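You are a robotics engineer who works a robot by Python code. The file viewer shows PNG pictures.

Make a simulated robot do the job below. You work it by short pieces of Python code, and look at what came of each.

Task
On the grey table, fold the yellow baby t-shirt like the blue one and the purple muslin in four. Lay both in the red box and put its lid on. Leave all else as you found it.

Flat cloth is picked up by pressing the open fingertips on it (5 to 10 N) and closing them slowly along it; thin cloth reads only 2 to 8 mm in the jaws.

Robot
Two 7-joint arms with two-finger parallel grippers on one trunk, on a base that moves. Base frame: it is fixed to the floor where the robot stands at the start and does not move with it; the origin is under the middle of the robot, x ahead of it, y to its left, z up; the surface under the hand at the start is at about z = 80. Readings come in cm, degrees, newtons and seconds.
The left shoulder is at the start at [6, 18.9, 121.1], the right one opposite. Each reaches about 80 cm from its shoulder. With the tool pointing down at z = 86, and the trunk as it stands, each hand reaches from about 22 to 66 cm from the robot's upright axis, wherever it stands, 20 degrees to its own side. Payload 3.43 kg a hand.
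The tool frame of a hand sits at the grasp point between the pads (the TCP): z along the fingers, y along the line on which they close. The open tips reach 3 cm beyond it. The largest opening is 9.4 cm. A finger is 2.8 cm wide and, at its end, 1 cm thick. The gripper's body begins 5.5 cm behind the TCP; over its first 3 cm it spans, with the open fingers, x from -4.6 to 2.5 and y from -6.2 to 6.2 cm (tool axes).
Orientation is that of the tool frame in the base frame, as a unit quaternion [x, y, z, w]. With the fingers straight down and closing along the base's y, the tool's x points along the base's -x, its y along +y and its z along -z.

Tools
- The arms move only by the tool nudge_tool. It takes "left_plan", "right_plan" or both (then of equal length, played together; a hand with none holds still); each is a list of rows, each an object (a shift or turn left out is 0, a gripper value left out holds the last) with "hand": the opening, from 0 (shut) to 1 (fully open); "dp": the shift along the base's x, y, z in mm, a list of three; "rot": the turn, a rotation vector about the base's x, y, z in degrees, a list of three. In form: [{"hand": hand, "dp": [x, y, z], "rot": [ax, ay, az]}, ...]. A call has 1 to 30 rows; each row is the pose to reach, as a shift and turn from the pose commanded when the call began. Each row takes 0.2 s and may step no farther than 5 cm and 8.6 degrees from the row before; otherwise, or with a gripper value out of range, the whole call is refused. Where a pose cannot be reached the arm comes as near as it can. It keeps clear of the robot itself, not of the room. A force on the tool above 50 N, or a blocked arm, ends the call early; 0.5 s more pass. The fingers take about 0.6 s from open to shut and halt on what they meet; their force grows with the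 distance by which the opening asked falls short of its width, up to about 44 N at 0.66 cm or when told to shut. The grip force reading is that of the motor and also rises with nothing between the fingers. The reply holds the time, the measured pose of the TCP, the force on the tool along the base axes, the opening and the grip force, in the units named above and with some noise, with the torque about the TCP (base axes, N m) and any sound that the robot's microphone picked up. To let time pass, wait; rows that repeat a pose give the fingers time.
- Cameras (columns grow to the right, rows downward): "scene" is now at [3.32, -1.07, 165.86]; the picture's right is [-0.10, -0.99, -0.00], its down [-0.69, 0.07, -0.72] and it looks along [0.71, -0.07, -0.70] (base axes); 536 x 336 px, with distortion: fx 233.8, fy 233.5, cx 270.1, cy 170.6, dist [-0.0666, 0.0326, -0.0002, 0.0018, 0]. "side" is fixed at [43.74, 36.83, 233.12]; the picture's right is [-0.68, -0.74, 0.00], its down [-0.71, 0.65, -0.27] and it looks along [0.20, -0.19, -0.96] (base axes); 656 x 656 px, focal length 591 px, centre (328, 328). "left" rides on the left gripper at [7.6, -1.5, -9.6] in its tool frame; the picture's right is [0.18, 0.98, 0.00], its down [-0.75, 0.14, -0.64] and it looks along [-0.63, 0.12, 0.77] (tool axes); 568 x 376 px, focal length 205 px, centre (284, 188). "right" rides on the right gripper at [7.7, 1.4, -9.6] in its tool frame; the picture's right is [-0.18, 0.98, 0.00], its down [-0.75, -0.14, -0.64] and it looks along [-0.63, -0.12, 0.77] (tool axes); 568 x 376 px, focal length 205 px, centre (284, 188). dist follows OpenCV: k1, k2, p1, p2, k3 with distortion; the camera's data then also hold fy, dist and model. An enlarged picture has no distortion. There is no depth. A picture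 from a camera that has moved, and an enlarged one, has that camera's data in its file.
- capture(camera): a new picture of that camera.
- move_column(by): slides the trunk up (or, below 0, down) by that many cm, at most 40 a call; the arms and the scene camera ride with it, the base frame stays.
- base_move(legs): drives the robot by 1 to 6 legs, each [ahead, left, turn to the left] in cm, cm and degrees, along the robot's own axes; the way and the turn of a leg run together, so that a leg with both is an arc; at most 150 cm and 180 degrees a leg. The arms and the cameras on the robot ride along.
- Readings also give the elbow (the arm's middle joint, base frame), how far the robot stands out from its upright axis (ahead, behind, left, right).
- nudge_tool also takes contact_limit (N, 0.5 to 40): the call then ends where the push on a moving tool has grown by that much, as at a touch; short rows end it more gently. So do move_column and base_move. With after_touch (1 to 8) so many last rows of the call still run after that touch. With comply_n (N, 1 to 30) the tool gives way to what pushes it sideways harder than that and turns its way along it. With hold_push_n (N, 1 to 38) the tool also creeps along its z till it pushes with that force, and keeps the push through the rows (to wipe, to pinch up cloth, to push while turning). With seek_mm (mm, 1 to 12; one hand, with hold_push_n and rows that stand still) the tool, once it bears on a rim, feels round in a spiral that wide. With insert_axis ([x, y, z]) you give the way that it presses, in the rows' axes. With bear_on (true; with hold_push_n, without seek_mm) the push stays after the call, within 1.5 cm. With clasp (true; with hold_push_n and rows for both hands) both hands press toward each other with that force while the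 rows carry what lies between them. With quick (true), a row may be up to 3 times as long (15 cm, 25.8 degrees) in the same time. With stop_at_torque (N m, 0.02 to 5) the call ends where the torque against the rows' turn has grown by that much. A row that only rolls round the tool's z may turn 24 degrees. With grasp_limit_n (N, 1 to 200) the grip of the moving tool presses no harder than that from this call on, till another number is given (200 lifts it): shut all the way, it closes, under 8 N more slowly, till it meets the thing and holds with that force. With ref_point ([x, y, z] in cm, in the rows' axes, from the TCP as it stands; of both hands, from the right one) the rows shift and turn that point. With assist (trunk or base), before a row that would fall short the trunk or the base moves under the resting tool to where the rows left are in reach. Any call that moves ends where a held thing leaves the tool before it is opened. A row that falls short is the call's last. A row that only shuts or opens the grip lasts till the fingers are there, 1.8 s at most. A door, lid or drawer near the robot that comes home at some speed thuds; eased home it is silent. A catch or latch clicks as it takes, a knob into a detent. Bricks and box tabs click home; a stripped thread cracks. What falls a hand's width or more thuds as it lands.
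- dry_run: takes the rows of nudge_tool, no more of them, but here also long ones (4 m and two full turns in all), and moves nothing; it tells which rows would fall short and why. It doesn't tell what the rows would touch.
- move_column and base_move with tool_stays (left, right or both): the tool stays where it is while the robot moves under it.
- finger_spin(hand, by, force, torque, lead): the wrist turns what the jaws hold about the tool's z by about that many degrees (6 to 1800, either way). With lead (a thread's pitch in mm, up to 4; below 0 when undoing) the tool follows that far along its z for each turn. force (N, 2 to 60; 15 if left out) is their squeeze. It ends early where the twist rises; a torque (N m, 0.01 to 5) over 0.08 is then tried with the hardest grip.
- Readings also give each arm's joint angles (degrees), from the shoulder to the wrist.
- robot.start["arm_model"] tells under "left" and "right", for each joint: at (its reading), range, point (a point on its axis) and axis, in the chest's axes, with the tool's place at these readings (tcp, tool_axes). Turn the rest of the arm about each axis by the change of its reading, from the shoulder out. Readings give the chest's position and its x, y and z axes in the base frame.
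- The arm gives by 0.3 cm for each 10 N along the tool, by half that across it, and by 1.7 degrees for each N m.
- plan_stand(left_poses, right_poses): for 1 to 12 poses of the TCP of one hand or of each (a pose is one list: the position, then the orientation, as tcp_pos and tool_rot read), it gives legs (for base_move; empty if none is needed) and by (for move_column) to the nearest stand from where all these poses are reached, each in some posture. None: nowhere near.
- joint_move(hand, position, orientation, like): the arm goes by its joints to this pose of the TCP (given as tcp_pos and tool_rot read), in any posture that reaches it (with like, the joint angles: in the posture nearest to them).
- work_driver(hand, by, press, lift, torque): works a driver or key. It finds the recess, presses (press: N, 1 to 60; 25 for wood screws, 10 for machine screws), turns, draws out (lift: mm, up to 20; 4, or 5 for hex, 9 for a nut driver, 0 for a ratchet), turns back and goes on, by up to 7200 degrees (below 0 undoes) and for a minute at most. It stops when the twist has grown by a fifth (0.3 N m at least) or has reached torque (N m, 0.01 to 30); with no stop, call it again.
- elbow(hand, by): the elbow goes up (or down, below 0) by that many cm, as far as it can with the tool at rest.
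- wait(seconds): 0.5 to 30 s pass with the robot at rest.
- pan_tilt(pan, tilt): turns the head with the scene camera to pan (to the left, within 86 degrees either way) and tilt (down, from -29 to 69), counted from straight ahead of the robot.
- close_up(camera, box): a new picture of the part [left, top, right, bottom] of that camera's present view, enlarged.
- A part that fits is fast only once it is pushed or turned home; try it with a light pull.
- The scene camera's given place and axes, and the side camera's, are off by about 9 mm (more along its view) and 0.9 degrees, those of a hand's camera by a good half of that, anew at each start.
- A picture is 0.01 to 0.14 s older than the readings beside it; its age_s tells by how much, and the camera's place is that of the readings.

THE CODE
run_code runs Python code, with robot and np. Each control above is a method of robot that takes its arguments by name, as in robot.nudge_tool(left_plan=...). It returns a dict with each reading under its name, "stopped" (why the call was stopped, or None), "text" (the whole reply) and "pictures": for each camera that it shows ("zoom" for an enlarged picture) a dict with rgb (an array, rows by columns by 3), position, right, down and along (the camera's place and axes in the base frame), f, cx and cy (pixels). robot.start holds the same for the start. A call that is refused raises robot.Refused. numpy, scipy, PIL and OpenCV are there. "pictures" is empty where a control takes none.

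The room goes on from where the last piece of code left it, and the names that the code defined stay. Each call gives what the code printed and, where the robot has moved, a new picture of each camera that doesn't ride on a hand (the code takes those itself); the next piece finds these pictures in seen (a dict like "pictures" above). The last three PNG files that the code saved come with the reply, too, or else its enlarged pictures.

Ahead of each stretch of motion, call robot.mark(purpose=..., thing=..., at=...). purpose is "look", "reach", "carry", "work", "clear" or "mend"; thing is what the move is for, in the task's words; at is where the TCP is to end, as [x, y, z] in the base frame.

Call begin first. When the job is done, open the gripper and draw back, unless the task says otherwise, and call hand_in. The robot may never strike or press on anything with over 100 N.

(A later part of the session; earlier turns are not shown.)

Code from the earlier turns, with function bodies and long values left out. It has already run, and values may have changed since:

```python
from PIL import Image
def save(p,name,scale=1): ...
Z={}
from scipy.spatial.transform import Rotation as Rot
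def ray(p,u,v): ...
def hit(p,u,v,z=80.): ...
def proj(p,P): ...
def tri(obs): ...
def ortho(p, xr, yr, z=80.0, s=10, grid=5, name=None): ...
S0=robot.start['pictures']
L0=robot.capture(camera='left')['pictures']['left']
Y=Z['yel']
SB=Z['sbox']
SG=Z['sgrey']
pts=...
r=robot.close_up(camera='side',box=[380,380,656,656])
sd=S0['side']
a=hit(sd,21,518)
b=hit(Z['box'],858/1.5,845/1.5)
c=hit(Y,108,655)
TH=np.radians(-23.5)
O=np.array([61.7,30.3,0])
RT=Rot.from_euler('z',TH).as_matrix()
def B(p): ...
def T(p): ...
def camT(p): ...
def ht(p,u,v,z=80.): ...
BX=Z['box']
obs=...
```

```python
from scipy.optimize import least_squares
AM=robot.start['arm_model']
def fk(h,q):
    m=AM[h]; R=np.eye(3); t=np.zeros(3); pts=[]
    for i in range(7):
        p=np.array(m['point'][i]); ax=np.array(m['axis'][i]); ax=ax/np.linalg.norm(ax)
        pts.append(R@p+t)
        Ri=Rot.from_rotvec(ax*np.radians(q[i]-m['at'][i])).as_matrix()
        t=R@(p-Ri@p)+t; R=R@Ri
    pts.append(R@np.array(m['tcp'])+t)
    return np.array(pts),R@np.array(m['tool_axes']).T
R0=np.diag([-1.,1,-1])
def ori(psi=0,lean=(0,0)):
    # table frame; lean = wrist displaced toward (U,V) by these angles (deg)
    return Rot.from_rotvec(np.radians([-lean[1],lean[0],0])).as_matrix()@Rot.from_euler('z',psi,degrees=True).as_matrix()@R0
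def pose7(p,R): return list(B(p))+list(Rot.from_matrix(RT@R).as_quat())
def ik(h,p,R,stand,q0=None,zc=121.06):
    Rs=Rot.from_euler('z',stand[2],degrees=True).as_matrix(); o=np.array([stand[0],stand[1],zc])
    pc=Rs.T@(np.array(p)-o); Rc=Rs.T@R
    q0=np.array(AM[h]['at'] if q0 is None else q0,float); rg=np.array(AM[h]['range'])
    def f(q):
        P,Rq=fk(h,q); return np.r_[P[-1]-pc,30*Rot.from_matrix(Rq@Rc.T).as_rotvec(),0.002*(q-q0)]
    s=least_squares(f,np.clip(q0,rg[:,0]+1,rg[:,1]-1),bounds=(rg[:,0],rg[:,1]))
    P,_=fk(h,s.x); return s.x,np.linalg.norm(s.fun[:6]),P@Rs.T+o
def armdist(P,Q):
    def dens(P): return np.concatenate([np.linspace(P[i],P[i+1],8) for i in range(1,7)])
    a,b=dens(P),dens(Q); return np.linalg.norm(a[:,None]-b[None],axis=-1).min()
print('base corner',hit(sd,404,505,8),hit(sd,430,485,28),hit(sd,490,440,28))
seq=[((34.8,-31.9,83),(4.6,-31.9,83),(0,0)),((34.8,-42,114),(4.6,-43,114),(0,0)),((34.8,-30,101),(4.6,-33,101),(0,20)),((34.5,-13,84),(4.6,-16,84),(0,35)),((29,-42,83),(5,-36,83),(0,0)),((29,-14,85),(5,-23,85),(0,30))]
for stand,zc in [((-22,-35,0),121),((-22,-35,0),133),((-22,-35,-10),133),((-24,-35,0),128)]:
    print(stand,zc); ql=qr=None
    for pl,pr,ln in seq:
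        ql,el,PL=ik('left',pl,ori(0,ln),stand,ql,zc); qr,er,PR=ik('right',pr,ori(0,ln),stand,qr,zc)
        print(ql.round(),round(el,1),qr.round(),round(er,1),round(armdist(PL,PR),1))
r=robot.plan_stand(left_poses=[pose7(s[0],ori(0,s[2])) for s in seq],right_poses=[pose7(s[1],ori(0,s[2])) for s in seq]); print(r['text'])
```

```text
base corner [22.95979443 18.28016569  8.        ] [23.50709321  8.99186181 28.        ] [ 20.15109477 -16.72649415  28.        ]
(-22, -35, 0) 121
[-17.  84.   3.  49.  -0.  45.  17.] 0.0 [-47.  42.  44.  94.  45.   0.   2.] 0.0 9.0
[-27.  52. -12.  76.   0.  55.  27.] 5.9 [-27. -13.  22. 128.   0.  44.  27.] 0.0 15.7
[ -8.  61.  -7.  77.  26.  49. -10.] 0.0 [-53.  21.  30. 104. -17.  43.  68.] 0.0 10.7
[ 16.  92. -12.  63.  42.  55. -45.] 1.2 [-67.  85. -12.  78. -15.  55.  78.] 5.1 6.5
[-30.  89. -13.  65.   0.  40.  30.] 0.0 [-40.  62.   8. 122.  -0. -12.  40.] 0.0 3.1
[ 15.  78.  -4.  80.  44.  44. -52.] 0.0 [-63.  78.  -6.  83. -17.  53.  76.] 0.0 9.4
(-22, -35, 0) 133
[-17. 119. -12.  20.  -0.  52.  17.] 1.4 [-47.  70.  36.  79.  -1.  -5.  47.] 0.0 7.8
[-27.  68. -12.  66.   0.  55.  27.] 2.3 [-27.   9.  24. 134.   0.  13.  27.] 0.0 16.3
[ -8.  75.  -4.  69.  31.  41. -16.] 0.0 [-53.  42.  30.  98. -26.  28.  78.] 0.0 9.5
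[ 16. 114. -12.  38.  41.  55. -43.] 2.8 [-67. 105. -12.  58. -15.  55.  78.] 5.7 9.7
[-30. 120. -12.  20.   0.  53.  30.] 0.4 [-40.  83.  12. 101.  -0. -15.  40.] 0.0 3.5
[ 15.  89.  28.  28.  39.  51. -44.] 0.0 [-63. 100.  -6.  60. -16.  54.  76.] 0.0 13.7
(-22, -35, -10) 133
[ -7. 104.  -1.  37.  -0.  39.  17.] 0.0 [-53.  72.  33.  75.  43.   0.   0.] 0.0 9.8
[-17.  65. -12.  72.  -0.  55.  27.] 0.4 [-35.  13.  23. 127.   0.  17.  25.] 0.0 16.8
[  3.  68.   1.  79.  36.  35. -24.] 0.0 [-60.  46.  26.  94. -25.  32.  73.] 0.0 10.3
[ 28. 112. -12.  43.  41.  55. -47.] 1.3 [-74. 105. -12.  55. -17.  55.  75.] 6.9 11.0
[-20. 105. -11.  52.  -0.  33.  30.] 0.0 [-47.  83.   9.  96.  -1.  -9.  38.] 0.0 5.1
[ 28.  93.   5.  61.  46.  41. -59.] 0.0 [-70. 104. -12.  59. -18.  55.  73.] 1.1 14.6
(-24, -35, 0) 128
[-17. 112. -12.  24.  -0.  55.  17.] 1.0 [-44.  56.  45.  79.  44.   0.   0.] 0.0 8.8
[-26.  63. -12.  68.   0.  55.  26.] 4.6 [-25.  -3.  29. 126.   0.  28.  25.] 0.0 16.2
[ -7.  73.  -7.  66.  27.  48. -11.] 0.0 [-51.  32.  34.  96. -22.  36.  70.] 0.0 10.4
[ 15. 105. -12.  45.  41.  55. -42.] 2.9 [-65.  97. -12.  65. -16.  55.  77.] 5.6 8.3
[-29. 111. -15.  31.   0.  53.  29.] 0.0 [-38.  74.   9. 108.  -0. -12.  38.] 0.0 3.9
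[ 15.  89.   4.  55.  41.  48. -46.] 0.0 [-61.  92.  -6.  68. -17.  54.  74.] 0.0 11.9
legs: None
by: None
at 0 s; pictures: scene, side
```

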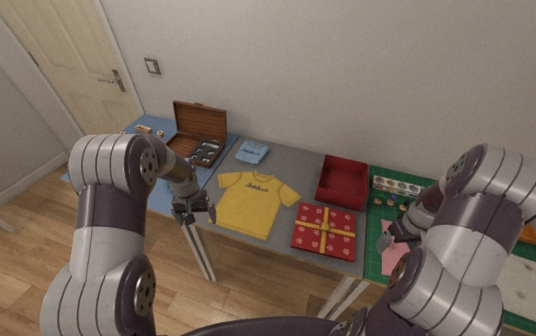

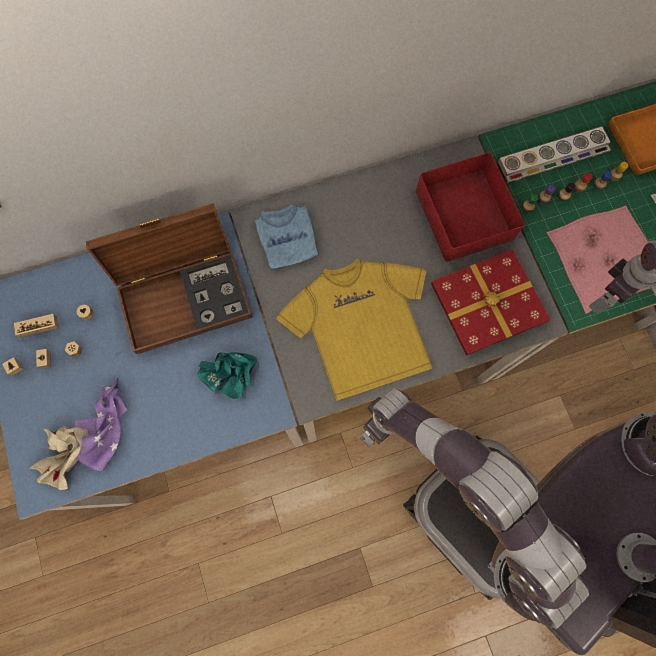

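```python
last=robot.start
def cur(h,r=None):
    r=r or last
    return T(r[h+'_tcp_pos']), RT.T@Rot.from_quat(r[h+'_tool_rot']).as_matrix()
def stand_now(r=None):
    r=r or last; x,y,hd=r['robot x, y, heading']; p=T([x,y,0]); return (p[0],p[1],hd-np.degrees(TH))
def row(p0,R0_,p,R,hand=None):
    d={'dp':[float(x) for x in (RT@(np.array(p)-p0)*10).round(2)],'rot':[float(x) for x in (RT@Rot.from_matrix(R@R0_.T).as_rotvec(degrees=True)).round(3)]}
    if hand is not None: d['hand']=float(np.clip(hand,0,1))
    return d
def dry(stand,zc,L=None,R=None):
    sn=stand_now(); zn=last['chest position'][2]
    if stand is None: stand=sn; zc=zn
    Rv=Rot.from_euler('z',sn[2]-stand[2],degrees=True).as_matrix()
    kw={}
    for h,S in(('left',L),('right',R)):
        if not S: continue
        p0,Rr=cur(h); rows=[]
        for s in S:
            p=Rv@(np.array(s[0],float)-[stand[0],stand[1],zc])+[sn[0],sn[1],zn]
            rows.append(row(p0,Rr,p,Rv@s[1],s[2] if len(s)>2 else None))
        kw[h+'_plan']=rows
    try:
        r=robot.dry_run(**kw); return r['text']
    except robot.Refused as e: return 'REF '+str(e)
def crease_pose(c,phi,z,lean=0,half=15.1):
    eb=np.array([np.cos(np.radians(phi)),np.sin(np.radians(phi)),0]); ea=np.array([-eb[1],eb[0],0])
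    c=np.array([c[0],c[1],z]); R=ori(phi,ea[:2]*lean)
    return (c+half*eb,R),(c-half*eb,R)
seq=[crease_pose((19.7,-31.9),0,95),crease_pose((19.7,-31.9),0,83),crease_pose((21,-29),15,95),crease_pose((25,-27),50,108,5),crease_pose((30,-25),90,114,15),crease_pose((22,-25),90,100,22),crease_pose((12,-25),90,85,30)]
for st,zc in [((-24,-27,0),121),((-24,-27,0),133),((-24,-22,0),128)]:
    print(st,zc,dry(st,zc,[s[0] for s in seq],[s[1] for s in seq]))
```

```text
(-24, -27, 0) 121 left hand would fall short: row 1, 2, 3, 7 (row 1: joint 6 at its end (1 is at the shoulder); short by 3.2 cm and 0.0 degrees; another posture of the arm reaches the last pose; with assist the robot looks for a place from which the rows are in reach)
(-24, -27, 0) 133 left hand would fall short: row 1, 2, 3, 7 (row 1: joint 6 at its end (1 is at the shoulder); short by 2.4 cm and 0.0 degrees; another posture of the arm reaches the last pose; with assist the robot looks for a place from which the rows are in reach)
(-24, -22, 0) 128 left hand would fall short: row 1, 2, 3, 7 (row 1: joint 6 at its end (1 is at the shoulder); short by 5.2 cm and 0.0 degrees; another posture of the arm reaches the last pose; with assist the robot looks for a place from which the rows are in reach)
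right hand would fall short: row 7 (row 7: joint 3 at its end (1 is at the shoulder); short by 14.4 cm and 7.0 degrees; another posture of the arm reaches the last pose; with assist the robot looks for a place from which the rows are in reach)
at 0 s; pictures: scene, side
```

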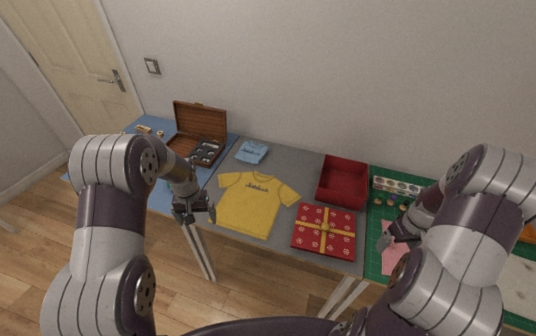

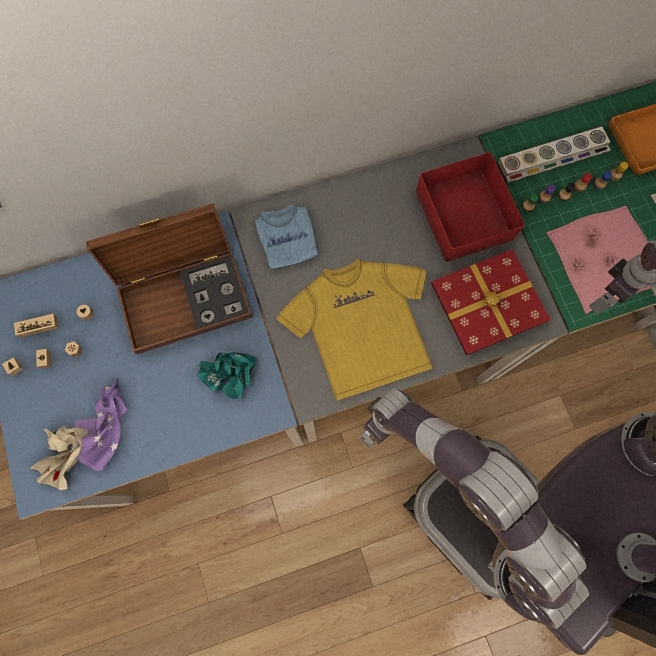

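```python
for st,zc in [((-23.5,-30,0),121),((-23.5,-34,0),121),((-21.5,-34,0),121),((-23.5,-30,0),126)]:
    for ln in(6,10):
        L=[((34.8,-31.9,92),ori(0,(-ln-6,0)),.5),((34.8,-31.9,83),ori(0,(-ln,0))),((34.8,-31.9,88),ori(0,(-ln-4,0)))]
        R=[((4.6,-31.9,92),ori(0),.5),((4.6,-31.9,83),ori(0)),((4.6,-31.9,88),ori(0))]
        print(st,zc,ln,dry(st,zc,L,R))
print()
for st in [(-32,-30,0),(-35,-30,0),(-38,-30,0)]:
    seq=[crease_pose((28,-26),60,113,15),crease_pose((35,-25),90,113,28),crease_pose((22,-25),90,100,30),crease_pose((12,-25),90,89,35),crease_pose((4,-25),90,84,45)]
    print(st,dry(st,141,[s[0] for s in seq],[s[1] for s in seq]))
```

```text
(-23.5, -30, 0) 121 6 every row is in reach
(-23.5, -30, 0) 121 10 every row is in reach
(-23.5, -34, 0) 121 6 every row is in reach
(-23.5, -34, 0) 121 10 every row is in reach
(-21.5, -34, 0) 121 6 right hand would fall short: row 1, 2, 3 (row 1: the arm would meet the robot's body; short by 4.3 cm and 0.0 degrees; another posture of the arm reaches the last pose; with assist the robot looks for a place from which the rows are in reach)
(-21.5, -34, 0) 121 10 right hand would fall short: row 1, 2, 3 (row 1: the arm would meet the robot's body; short by 4.3 cm and 0.0 degrees; another posture of the arm reaches the last pose; with assist the robot looks for a place from which the rows are in reach)
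(-23.5, -30, 0) 126 6 every row is in reach
(-23.5, -30, 0) 126 10 every row is in reach

(-32, -30, 0) left hand would fall short: row 4, 5 (row 4: joint 3 at its end (1 is at the shoulder); short by 12.3 cm and 5.0 degrees; another posture of the arm reaches the last pose; with assist the robot looks for a place from which the rows are in reach)
right hand would fall short: row 4 (row 4: the arm would meet the robot's body; short by 0.8 cm and 0.0 degrees; another posture of the arm reaches the last pose; with assist the robot looks for a place from which the rows are in reach)
(-35, -30, 0) left hand would fall short: row 1, 4, 5 (row 1: joint 6 at its end (1 is at the shoulder); short by 2.1 cm and 5.0 degrees; another posture of the arm reaches the last pose; with assist the robot looks for a place from which the rows are in reach)
right hand would fall short: row 5 (row 5: the arm would meet the robot's body; short by 6.6 cm and 8.0 degrees; another posture of the arm reaches the last pose; with assist the robot looks for a place from which the rows are in reach)
(-38, -30, 0) left hand would fall short: row 1, 2, 4, 5 (row 1: joint 6 at its end (1 is at the shoulder); short by 6.7 cm and 14.0 degrees; another posture of the arm reaches the last pose; with assist the robot looks for a place from which the rows are in reach)
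right hand would fall short: row 5 (row 5: the arm would meet the robot's body; short by 2.4 cm and 2.0 degrees; another posture of the arm reaches the last pose; with assist the robot looks for a place from which the rows are in reach)
at 0 s; pictures: scene, side
```

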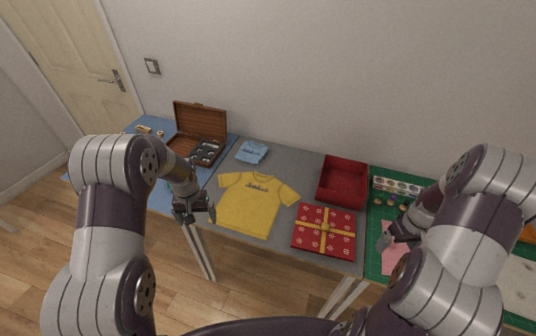

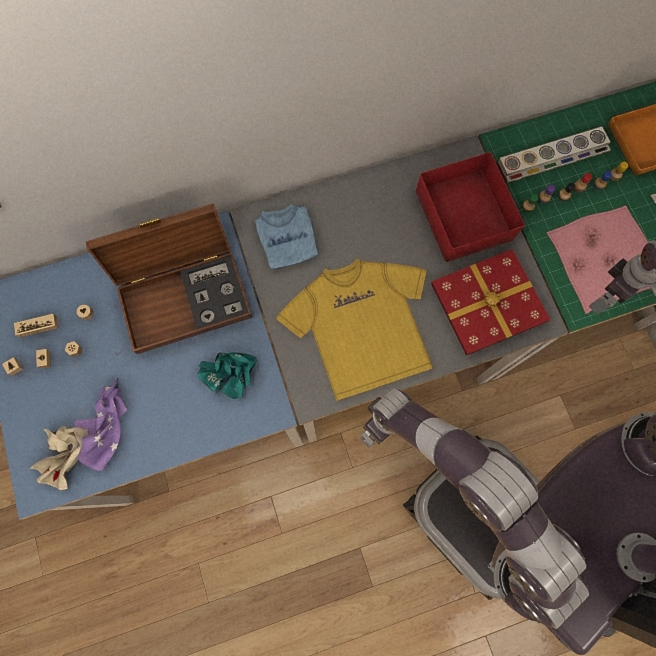

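```python
import re
def short(t):
    out=[]
    for l in t.split('\n'):
        m=re.match(r'(\w+) hand would fall short: row ([\d, ]+) \(row \d+: ([^;(]*)',l)
        out.append((m.group(1)[0]+' '+m.group(2)+' '+m.group(3)) if m else l[:40])
    return ' | '.join(out)
for zc in (115,121,128,135):
  for su in (-32,-36,-40):
    seq=[crease_pose((su+48,-25),30,104,10),crease_pose((su+52,-25),60,108,18),crease_pose((su+58,-25),90,112,28)]
    n=9
    for k in range(n):
        t=k/(n-1); seq.append(crease_pose((36-31*t,-25),90,111.5-27*t,30+5*t))
    print(zc,su,short(dry((su,-27,0),zc,[s[0] for s in seq],[s[1] for s in seq])))
```

```text
115 -32 l 1, 2, 10, 11, 12 joint 6 at its end 
115 -36 l 1, 2, 11, 12 joint 6 at its end 
115 -40 l 1, 2, 4, 5, 11, 12 joint 6 at its end  | r 4, 5 joint 6 at its end 
121 -32 l 9, 10, 11, 12 joint 3 at its end 
121 -36 l 10, 11, 12 joint 3, 7 at its end 
121 -40 l 4, 11, 12 joint 6 at its end  | r 4 joint 6 at its end 
128 -32 l 9, 10, 11, 12 joint 3 at its end 
128 -36 l 9, 10, 11, 12 joint 3, 7 at its end 
128 -40 l 4, 10, 11, 12 joint 6 at its end  | r 4 joint 6 at its end 
135 -32 l 8, 9, 10, 11, 12 joint 3 at its end 
135 -36 l 9, 10, 11, 12 joint 3, 7 at its end 
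135 -40 l 4, 10, 11, 12 the arm is stretched | r 4 the arm is stretched
at 0 s; pictures: scene, side
```

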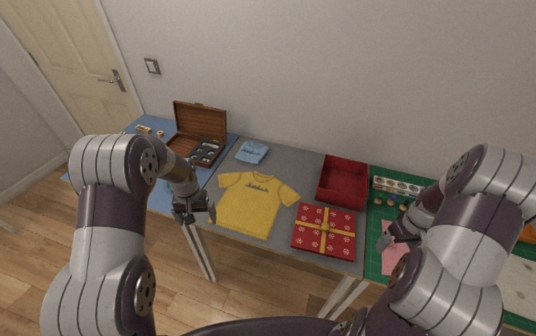

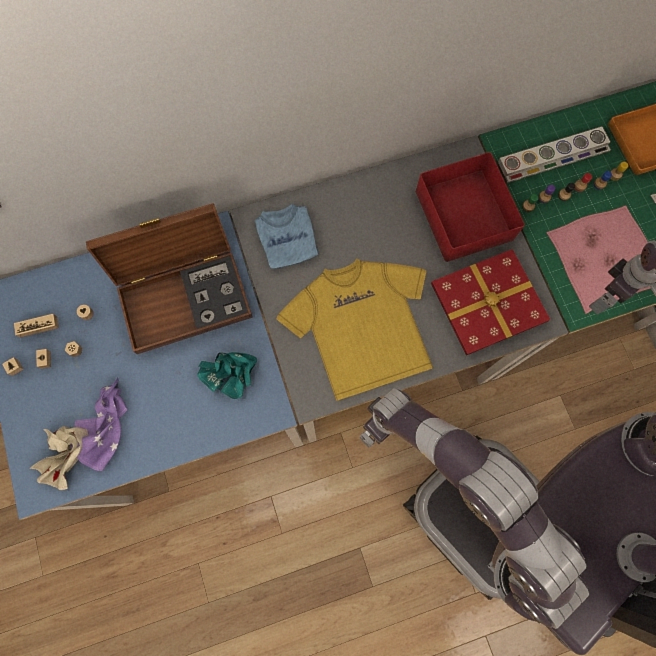

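```python
for zc in (121,128):
  for su,sv in ((-32,-35),(-36,-35),(-23.5,-35)):
    seq=[crease_pose((su+48,-27),30,100,12),crease_pose((su+52,-26),60,106,22),crease_pose((su+58,-25),90,112,30)]
    n=9
    for k in range(n):
        t=k/(n-1); seq.append(crease_pose((36-31*t,-25),90,111.5-27*t,32+8*t))
    print(zc,su,short(dry((su,sv,0),zc,[s[0] for s in seq],[s[1] for s in seq])))
```

```text
121 -32 every row is in reach
121 -36 every row is in reach
121 -23.5 l 12 the arm would meet the robot's body | r 11, 12 the arm would meet the robot's body
128 -32 every row is in reach
128 -36 every row is in reach
128 -23.5 l 12 joint 3, 6 at its end  | r 12 the arm would meet the robot's body
at 0 s; pictures: scene, side
```

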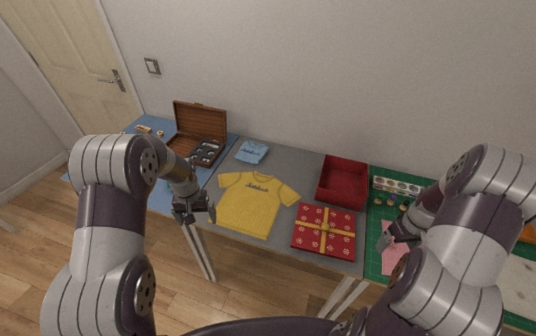

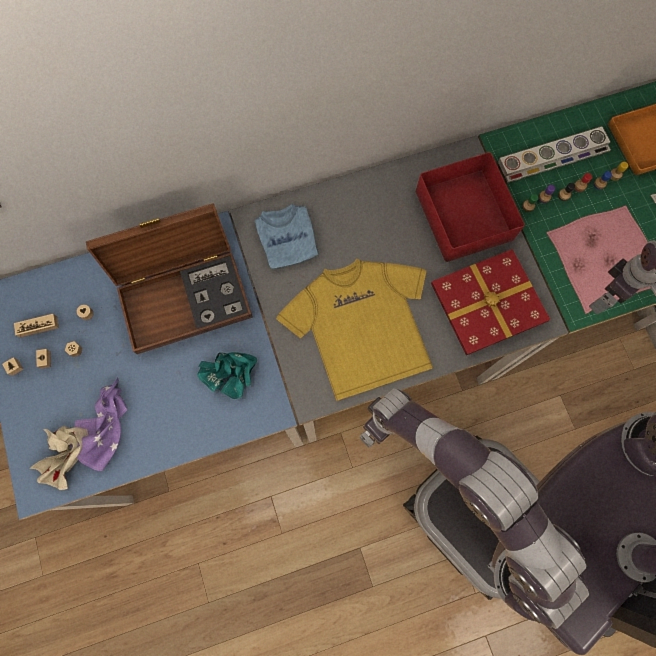

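```python
from scipy.interpolate import PchipInterpolator
from scipy.spatial.transform import RotationSpline
cmd={}; LOG=[]
def sync(r,hs=('left','right')):
    global last
    last=r
    for h in hs: cmd[h]=cur(h,r)
def tip(h,r=None):
    p,R=cur(h,r); return p+3*R[:,2]
def status(r=None):
    r=r or last
    s='t=%.1f stop=%s stand=%s zc=%.1f'%(r['time_s'],r['stopped'],np.round(stand_now(r),1),r['chest position'][2])
    for h in('left','right'):
        s+='\n %s tip %s F %s w %.2f g %.1f q %s'%(h[0],tip(h,r).round(2),(np.array(r[h+'_force'])@RT).round(1),r[h+'_grip_width'],r[h+'_grasp_force'],np.round(r[h+'_joint angles']).astype(int))
    ex=[l for l in r['text'].split('\n') if not re.match(r'(time_s|left_|right_|trunk travel|robot x|stands out|chest |head pan)',l)]
    print(s,*ex)
def mark(purpose,thing,p): robot.mark(purpose=purpose,thing=thing,at=[float(x) for x in B(np.array(p,float)).round(1)])
def drive(U,V,hd=0,**kw):
    s=stand_now(); d=np.array([U-s[0],V-s[1]]); th=np.radians(hd-s[2]); a=-(np.radians(s[2])+th/2)
    v=np.array([[np.cos(a),-np.sin(a)],[np.sin(a),np.cos(a)]])@d/np.sinc(th/2/np.pi)
    r=robot.base_move(legs=[[float(v[0]),float(v[1]),float(np.degrees(th))]],**kw); sync(r); return r
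def cmdtip(h): p,R=cmd[h]; return p+3*R[:,2],R
def path(keys,vmax=20.,wmax=35.,ease=True,n=None):
    # keys: {hand:[(tip,R,opening_cm or None),...]} same length; returns dense {hand:[(tcp,R,hand)]}
    K={}
    for h,ks in keys.items():
        p,R=cmdtip(h); w=GR[h]; out=[(p,R,w)]
        for k in ks:
            w=k[2] if len(k)>2 and k[2] is not None else w
            out.append((np.array(k[0],float),k[1] if k[1] is not None else out[-1][1],w))
        K[h]=out
    m=len(next(iter(K.values()))); dur=[]
    for i in range(m-1):
        d=0.05
        for h,o in K.items():
            a=np.degrees(Rot.from_matrix(o[i+1][1]@o[i][1].T).magnitude())
            d=max(d,np.linalg.norm(o[i+1][0]-o[i][0])/vmax,a/wmax,abs(o[i+1][2]-o[i][2])/12)
        dur.append(d)
    t=np.r_[0,np.cumsum(dur)]
    N=n or max(2,int(np.ceil(t[-1]/0.2))+(2 if ease else 0))
    while True:
        s=np.arange(1,N+1)/N
        if ease:
            e=min(0.35,2.0/N); v=np.minimum(1,np.minimum((s-0.5/N)/e,(1-s+0.5/N)/e)); s=np.cumsum(v)/v.sum()
        ts=np.minimum(s*t[-1],t[-1]); D={}; ok=True
        for h,o in K.items():
            P=PchipInterpolator(t,np.array([k[0] for k in o]))(ts)
            W=np.interp(ts,t,[k[2] for k in o])
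            Rs=Rot.from_matrix([k[1] for k in o])
            from scipy.spatial.transform import Slerp
            RR=Slerp(t,Rs)(ts).as_matrix()
            D[h]=[(P[i]-3*RR[i][:,2],RR[i],W[i]/9.4) for i in range(N)]
            pp=[cmd[h]]+D[h]
            for i in range(N):
                if np.linalg.norm(pp[i+1][0]-pp[i][0])>4.85 or np.degrees(Rot.from_matrix(pp[i+1][1]@pp[i][1].T).magnitude())>8.3: ok=False
        if ok: return D
        N+=1
GR={'left':9.4,'right':9.4}
def check(D):
    kw={}
    for h,S in D.items():
        idx=np.unique(np.linspace(0,len(S)-1,min(len(S),30)).round().astype(int))
        kw[h+'_plan']=[row(*cmd[h],*S[i]) for i in idx]
    return robot.dry_run(**kw)['text'].split('\nat ')[0]
def play(D,verify=True,**opt):
    global last
    if verify:
        t=check(D)
        if 'every row is in reach' not in t: raise RuntimeError(t)
    N=len(next(iter(D.values()))); nc=int(np.ceil(N/30)); cuts=np.linspace(0,N,nc+1).round().astype(int)
    for a,b in zip(cuts[:-1],cuts[1:]):
        kw={h+'_plan':[row(*cmd[h],*s) for s in S[a:b]] for h,S in D.items()}
        r=robot.nudge_tool(**kw,**opt); last=r; LOG.append(r['text'])
        for h,S in D.items():
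            GR[h]=S[b-1][2]*9.4
            p,R=cur(h,r)
            if r['stopped'] or 'hold_push_n' in opt or np.linalg.norm(p-S[b-1][0])>0.6: cmd[h]=(p,R)
            else: cmd[h]=S[b-1][:2]
        if r['stopped']: break
    return r
def go(L=None,R=None,vmax=20.,wmax=35.,ease=True,n=None,verify=True,**opt):
    keys={h:k for h,k in(('left',L),('right',R)) if k}
    return play(path(keys,vmax,wmax,ease,n),verify,**opt)
def cap(c): return robot.capture(camera=c)['pictures'][c]
def zoom(c,box): return robot.close_up(camera=c,box=[int(b) for b in box])['pictures']['zoom']
sync(robot.start)
mark('reach','yellow baby t-shirt',(21.5,-16,103))
r=drive(-24.3,-34,0); status()
```

```text
t=2.4 stop=None stand=[-24.8 -34.4   0.4] zc=121.0
 l tip [ 21.64 -16.2  100.39] F [-0.4  0.1  0.1] w 9.41 g 0.0 q [-1 29 16 99  0 36  2]
 r tip [  8.08 -77.58  99.73] F [-0.   0.1  0.4] w 9.41 g 0.0 q [ 43  19  26 104   0  31 -43]
at 2 s; pictures: scene, side
```

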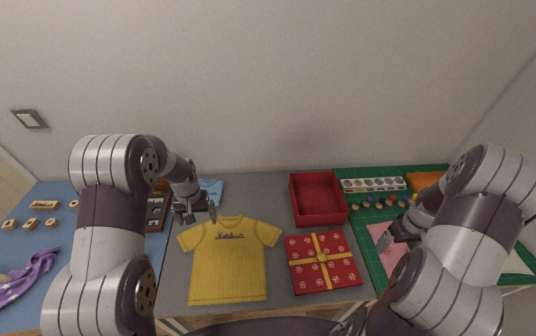

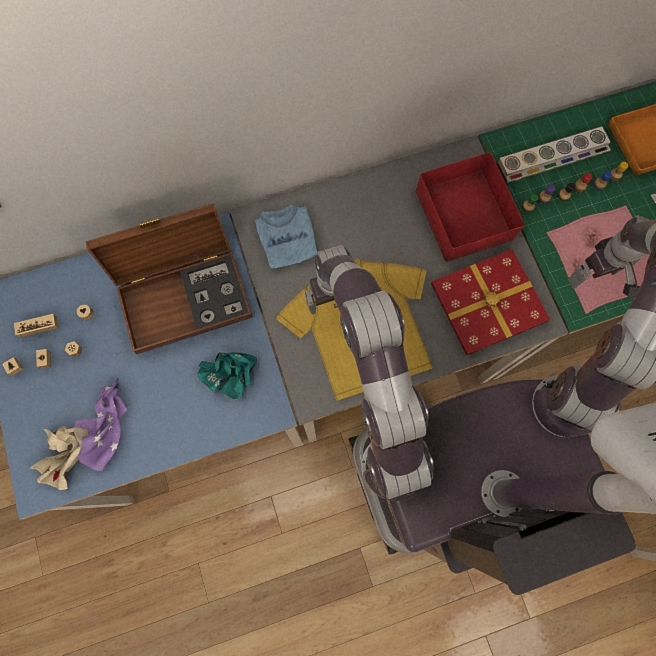

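```python
L1=cap('left'); R1=cap('right'); SC1=seen['scene']; SD1=seen['side']
ortho(camT(L1),(-5,45),(-55,5),z=80.3,s=14,name='a.png')
ortho(camT(R1),(-5,60),(-100,-30),z=80.3,s=12,name='b.png')
Z['s1']=zoom('scene',[160,165,375,315]); ortho(camT(Z['s1']),(-5,68),(-85,5),z=80.3,s=11,name='c.png')
```

```text
at 2 s; pictures: a.png, b.png, c.png
```

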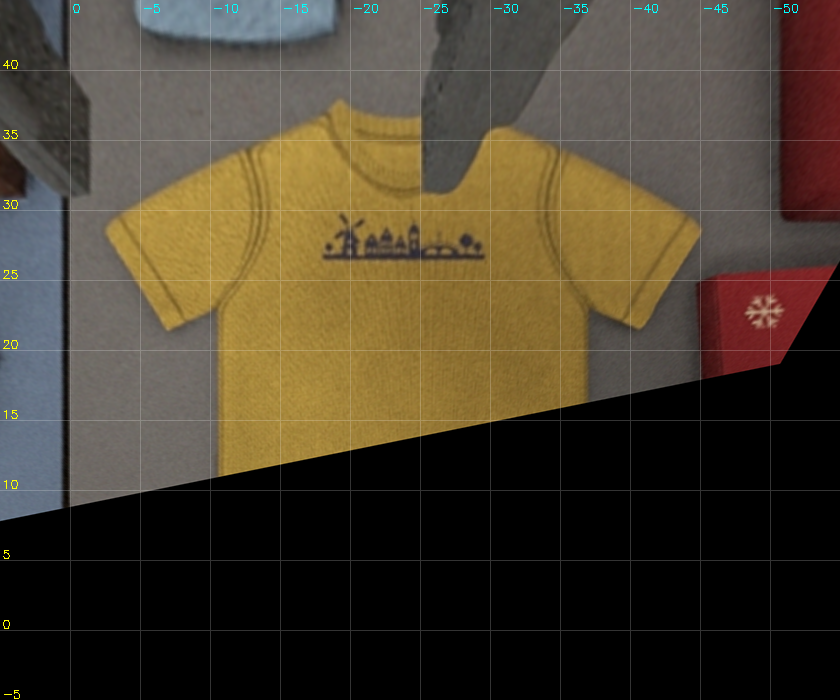

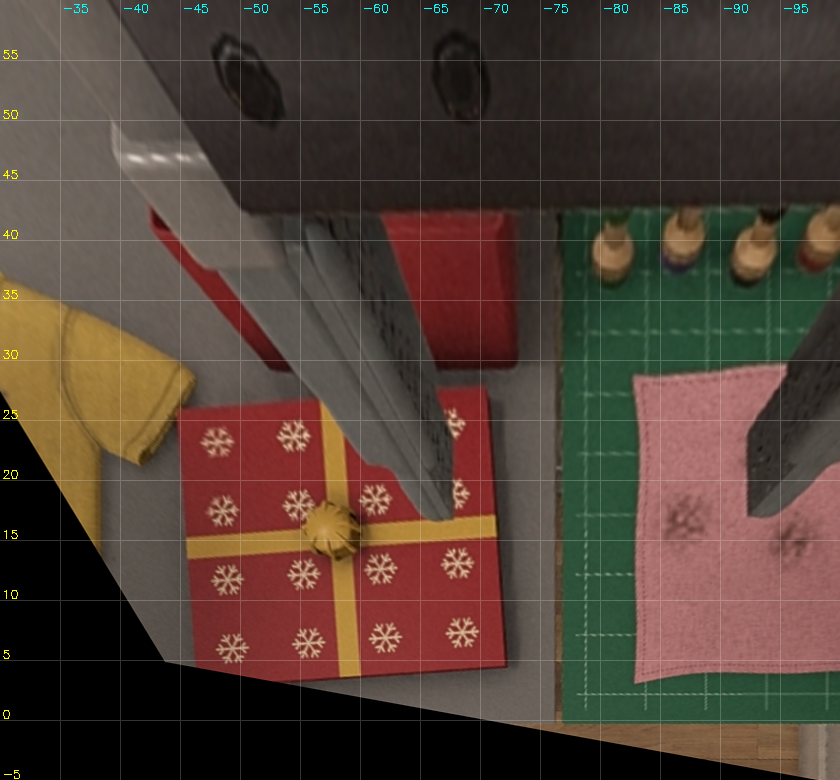

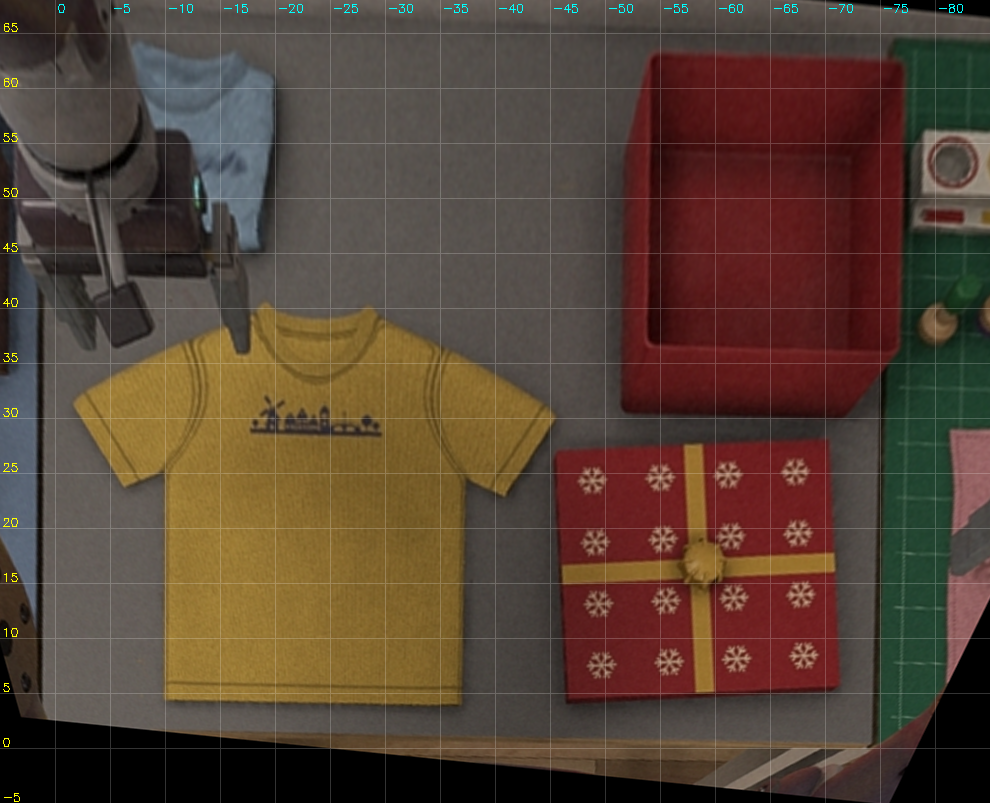

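```python
mark('reach','yellow baby t-shirt',(34,-31.4,88))
r=go(L=[((29,-24,94),ori(0,(-8,0)),6),((32.5,-29.5,89),ori(0,(-10,0)),5),((34,-31.4,84.5),ori(0,(-10,0)),4.6)],
     R=[((7,-50,94),ori(0),6),((5.5,-36,89.5),ori(0),5),((4.8,-31.4,84.5),ori(0),4.6)],vmax=22)
status()
L2=cap('left'); R2=cap('right')
save(L2,'l.png',2); save(R2,'r.png',2)
a=ortho(camT(L2),(22,44),(-46,-18),z=80.3,s=22,grid=2); b=ortho(camT(R2),(-5,17),(-46,-18),z=80.3,s=22,grid=2)
Image.fromarray(np.hstack([a,b])).save('c.png')
```

```text
t=6.3 stop=None stand=[-24.8 -34.4   0.4] zc=121.1
 l tip [ 33.78 -31.3   84.6 ] F [-0.1 -0.2  0. ] w 4.69 g 0.0 q [-18  67  12  61  -6  30  23]
 r tip [  4.69 -31.32  84.63] F [-0.   0.1  0.3] w 4.69 g 0.0 q [-43  35  40  98   0   6  44] left joints allow a turn about the tool's z of: [190.0, -150.0] right joints allow a turn about the tool's z of: [130.0, -210.0]
at 6 s; pictures: scene, side, l.png, r.png, c.png
```

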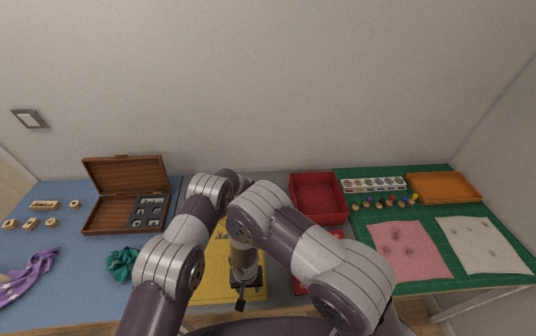

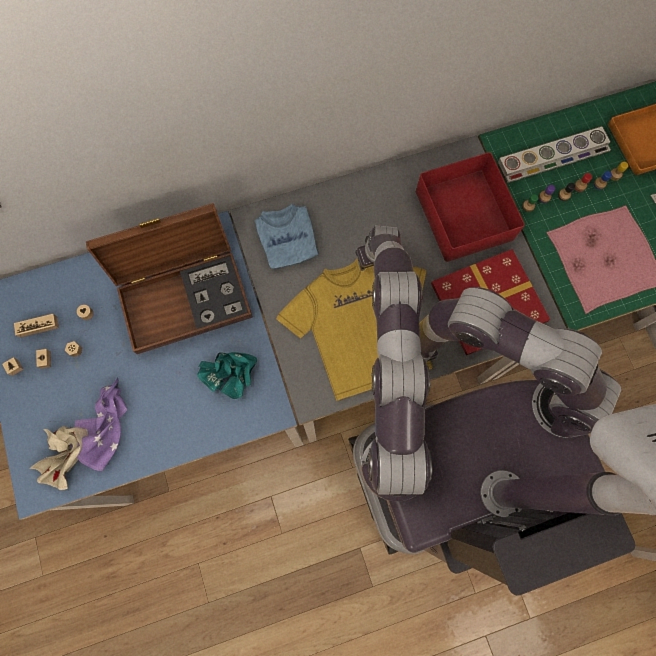

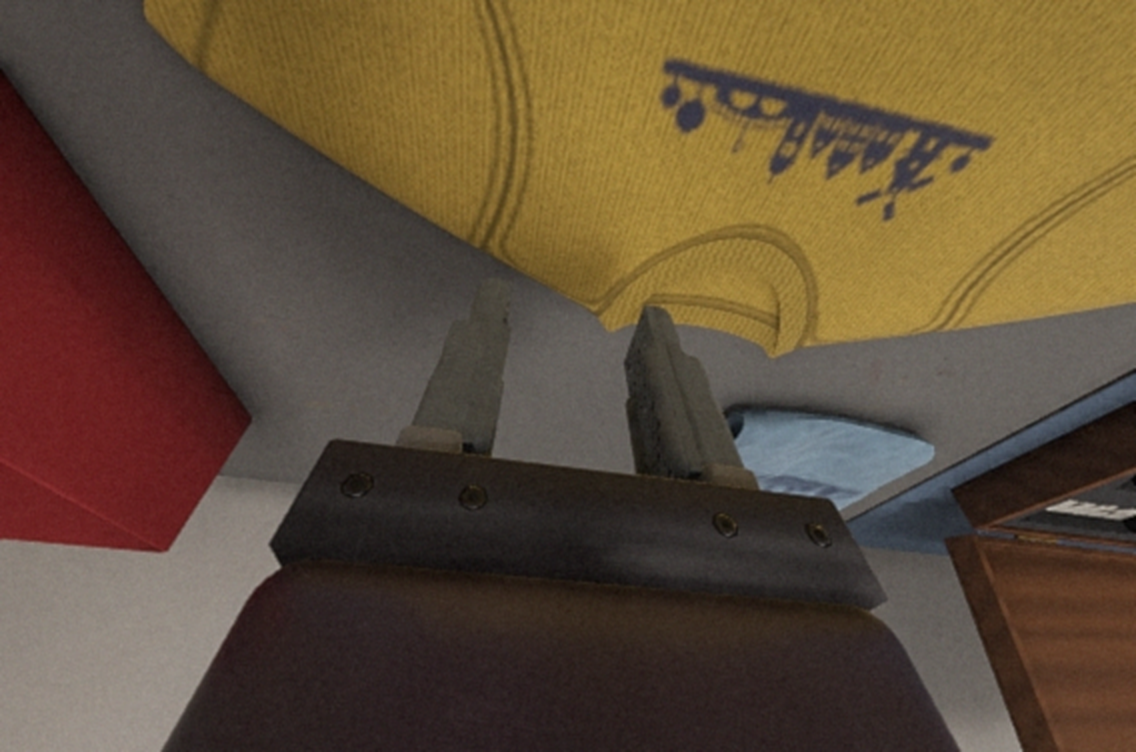

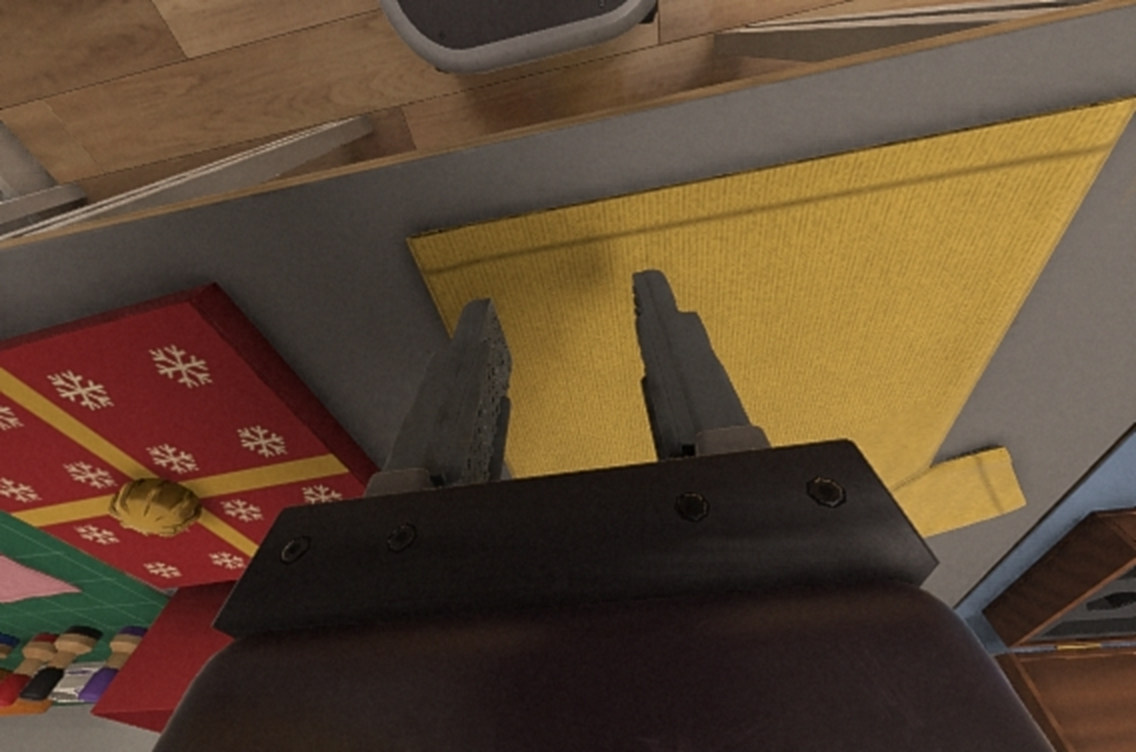

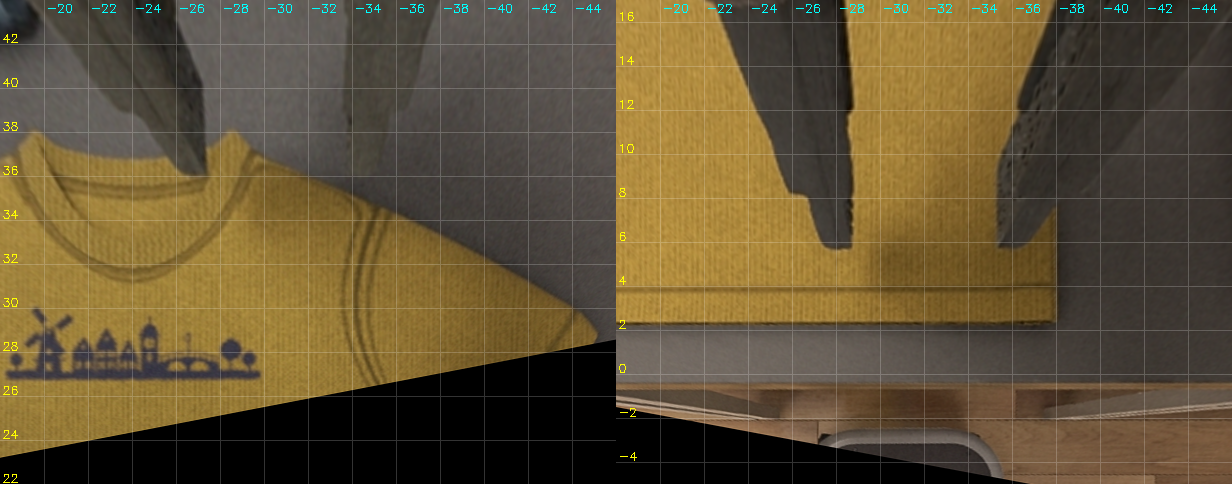

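```python
mark('reach','yellow baby t-shirt',(33.3,-31.6,83))
r=go(L=[((33.8,-31.65,81.6),ori(0,(-7,0)),4.6),((33.8,-31.65,79.8),ori(0,(-7,0)),4.6)],
     R=[((4.0,-31.95,81.6),ori(0),4.6),((4.0,-31.95,79.8),ori(0),4.6)],vmax=4,ease=False,contact_limit=4)
status()
```

```text
t=9.0 stop=stopped in row 7 (left hand): the force on the tool changed by as much as was asked; the commanded pose now lies on the row's line, as far along as the tool got stand=[-24.8 -34.4   0.4] zc=121.0
 l tip [ 33.62 -31.55  80.46] F [-0.1  0.1  1.6] w 4.41 g 0.0 q [-18  77  10  53  -4  34  22]
 r tip [  3.85 -31.88  80.43] F [0.6 0.1 2.2] w 4.62 g 0.1 q [-44  41  43  94  -2   1  46] left joints allow a turn about the tool's z of: [190.0, -150.0] right joints allow a turn about the tool's z of: [30.0, -30.0] stopped in row 7 (left hand): the force on the tool changed by as much as was asked; the commanded pose now lies on the row's line, as far along as the tool got
at 9 s; pictures: scene, side
```

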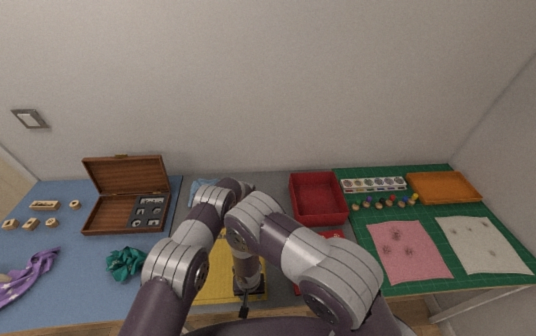

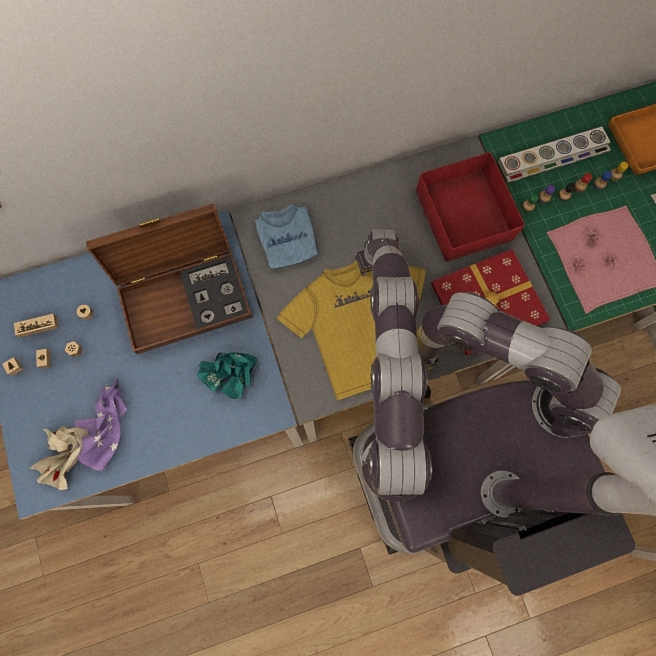

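```python
def pinch(hands,push=7,steps=10,pre=3):
    global last
    kw={}
    for h in hands:
        w=GR[h]/9.4
        kw[h+'_plan']=[{'hand':w}]*pre+[{'hand':float(w*(1-(i+1)/steps))} for i in range(steps)]
    r=robot.nudge_tool(**kw,hold_push_n=push); sync(r,hands); LOG.append(r['text'])
    for h in hands: GR[h]=0.
    return r
mark('work','yellow baby t-shirt',(33.3,-31.6,83.2))
r=pinch(['left','right']); status()
def hands_pic(name='c.png',box=(170,60,400,260),hs=('left','right')):
    ims=[np.asarray(zoom(h,box)['rgb']) for h in hs]
    Image.fromarray(np.hstack(ims).astype(np.uint8)).save(name)
hands_pic(box=(150,70,430,255))
```

```text
t=16.8 stop=None stand=[-24.8 -34.4   0.4] zc=121.0
 l tip [ 33.66 -31.55  80.42] F [-1.  -0.3  7. ] w 0.38 g 43.8 q [-18  77   9  52  -4  34  21]
 r tip [  3.82 -31.82  80.38] F [0.9 0.7 7.2] w 0.45 g 15.6 q [-44  42  43  94  -1   1  45] left joints allow a turn about the tool's z of: [190.0, -150.0] right joints allow a turn about the tool's z of: [30.0, -30.0]
at 17 s; pictures: scene, side, c.png
```

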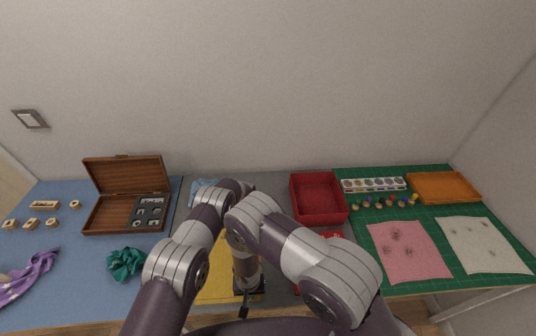

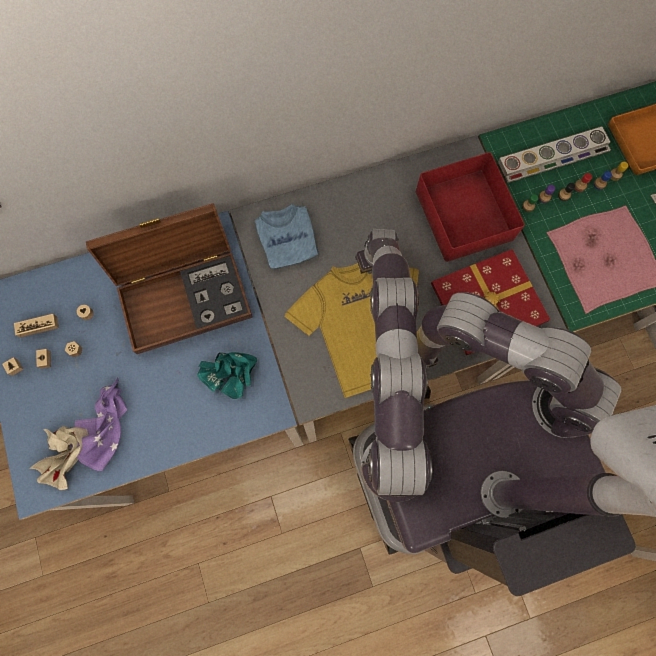

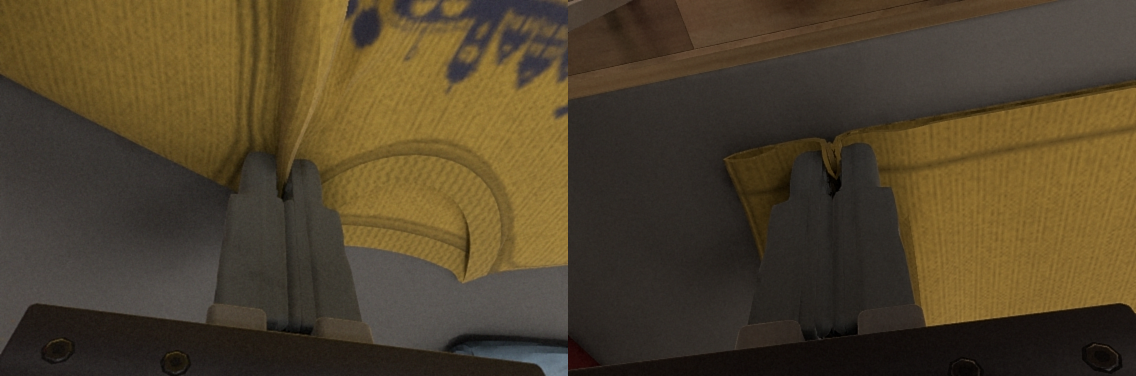

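```python
save(zoom('right',(240,115,330,175)),'a.png',1.5)
def cp(c,phi,z,lean=0,half=14.92,extra=0):
    eb=np.array([np.cos(np.radians(phi)),np.sin(np.radians(phi)),0]); ea=np.array([-eb[1],eb[0],0])
    c=np.array([c[0],c[1],z])
    return (c+half*eb,ori(phi,ea[:2]*lean-eb[:2]*extra),0),(c-half*eb,ori(phi,ea[:2]*lean),0)
lift=[cp((18.8,-31.0),0,86,0,extra=9),cp((19.5,-28.5),6,94,4,extra=14),cp((21,-26),22,102,10,extra=17),cp((23,-25),52,107.5,20,extra=12),cp((28,-25),90,109,30)]
D=path({'left':[s[0] for s in lift],'right':[s[1] for s in lift]},vmax=12,wmax=30); print(len(D['left']),check(D))
```

```text
25 every row is in reach
at 17 s; pictures: scene, side, a.png
```

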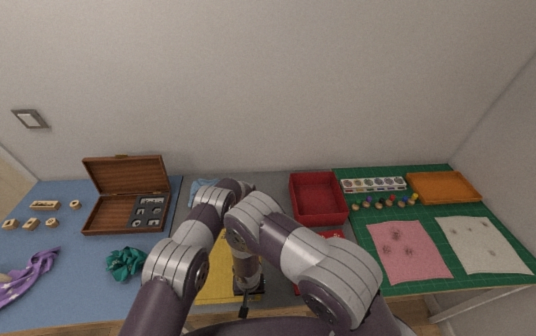

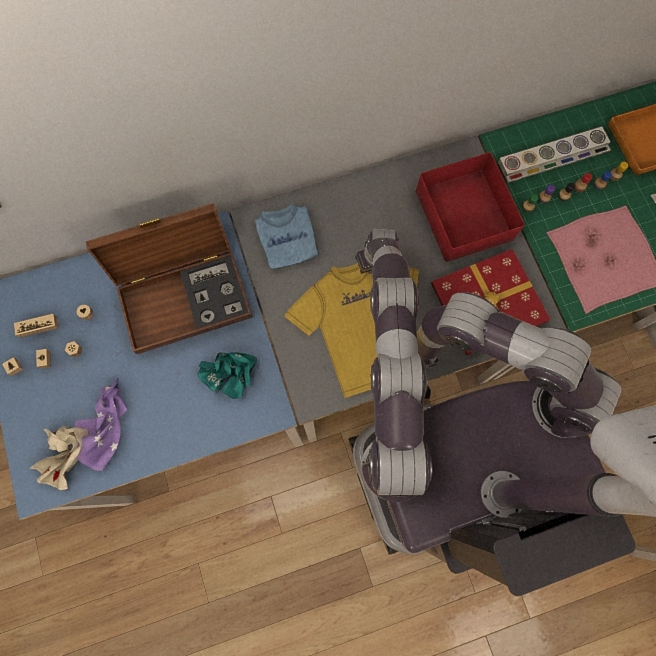

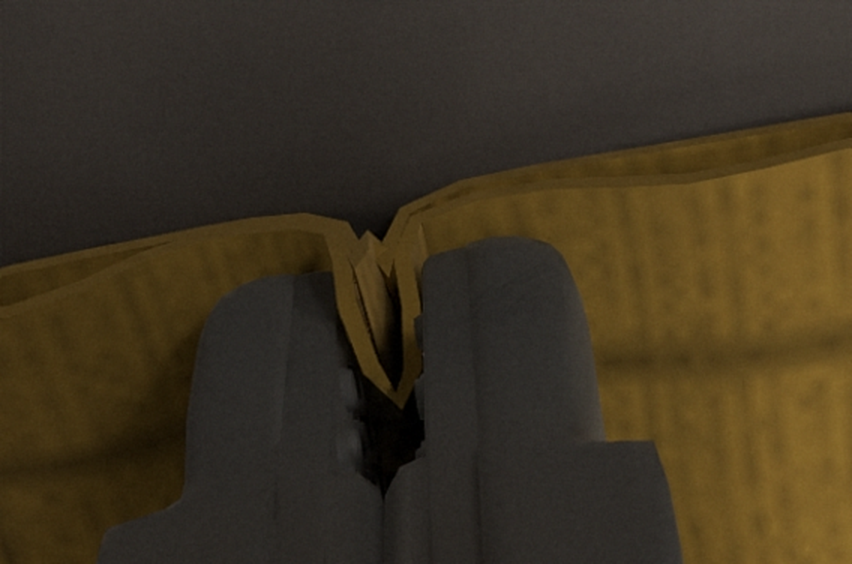

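```python
mark('work','yellow baby t-shirt',(33,-27,97))
r=go(L=[s[0] for s in lift[:2]],R=[s[1] for s in lift[:2]],vmax=10,wmax=30,verify=False); status()
save(zoom('right',(200,60,400,200)),'a.png',1.5)
save(cap('left'),'l.png',1.5); save(cap('right'),'r.png',1.5)
```

```text
t=19.4 stop=None stand=[-24.8 -34.4   0.4] zc=121.5
 l tip [ 34.3  -26.92  93.71] F [-0.6 -0.2 -0.5] w 0.38 g 44.3 q [-13  49  19  72  -2  26  20]
 r tip [  4.73 -30.08  93.78] F [-0.   0.1 -0.5] w 0.42 g 14.0 q [-47  20  40 100  -8  24  49] left joints allow a turn about the tool's z of: [190.0, -150.0] right joints allow a turn about the tool's z of: [120.0, -220.0]
at 20 s; pictures: scene, side, a.png, l.png, r.png
```

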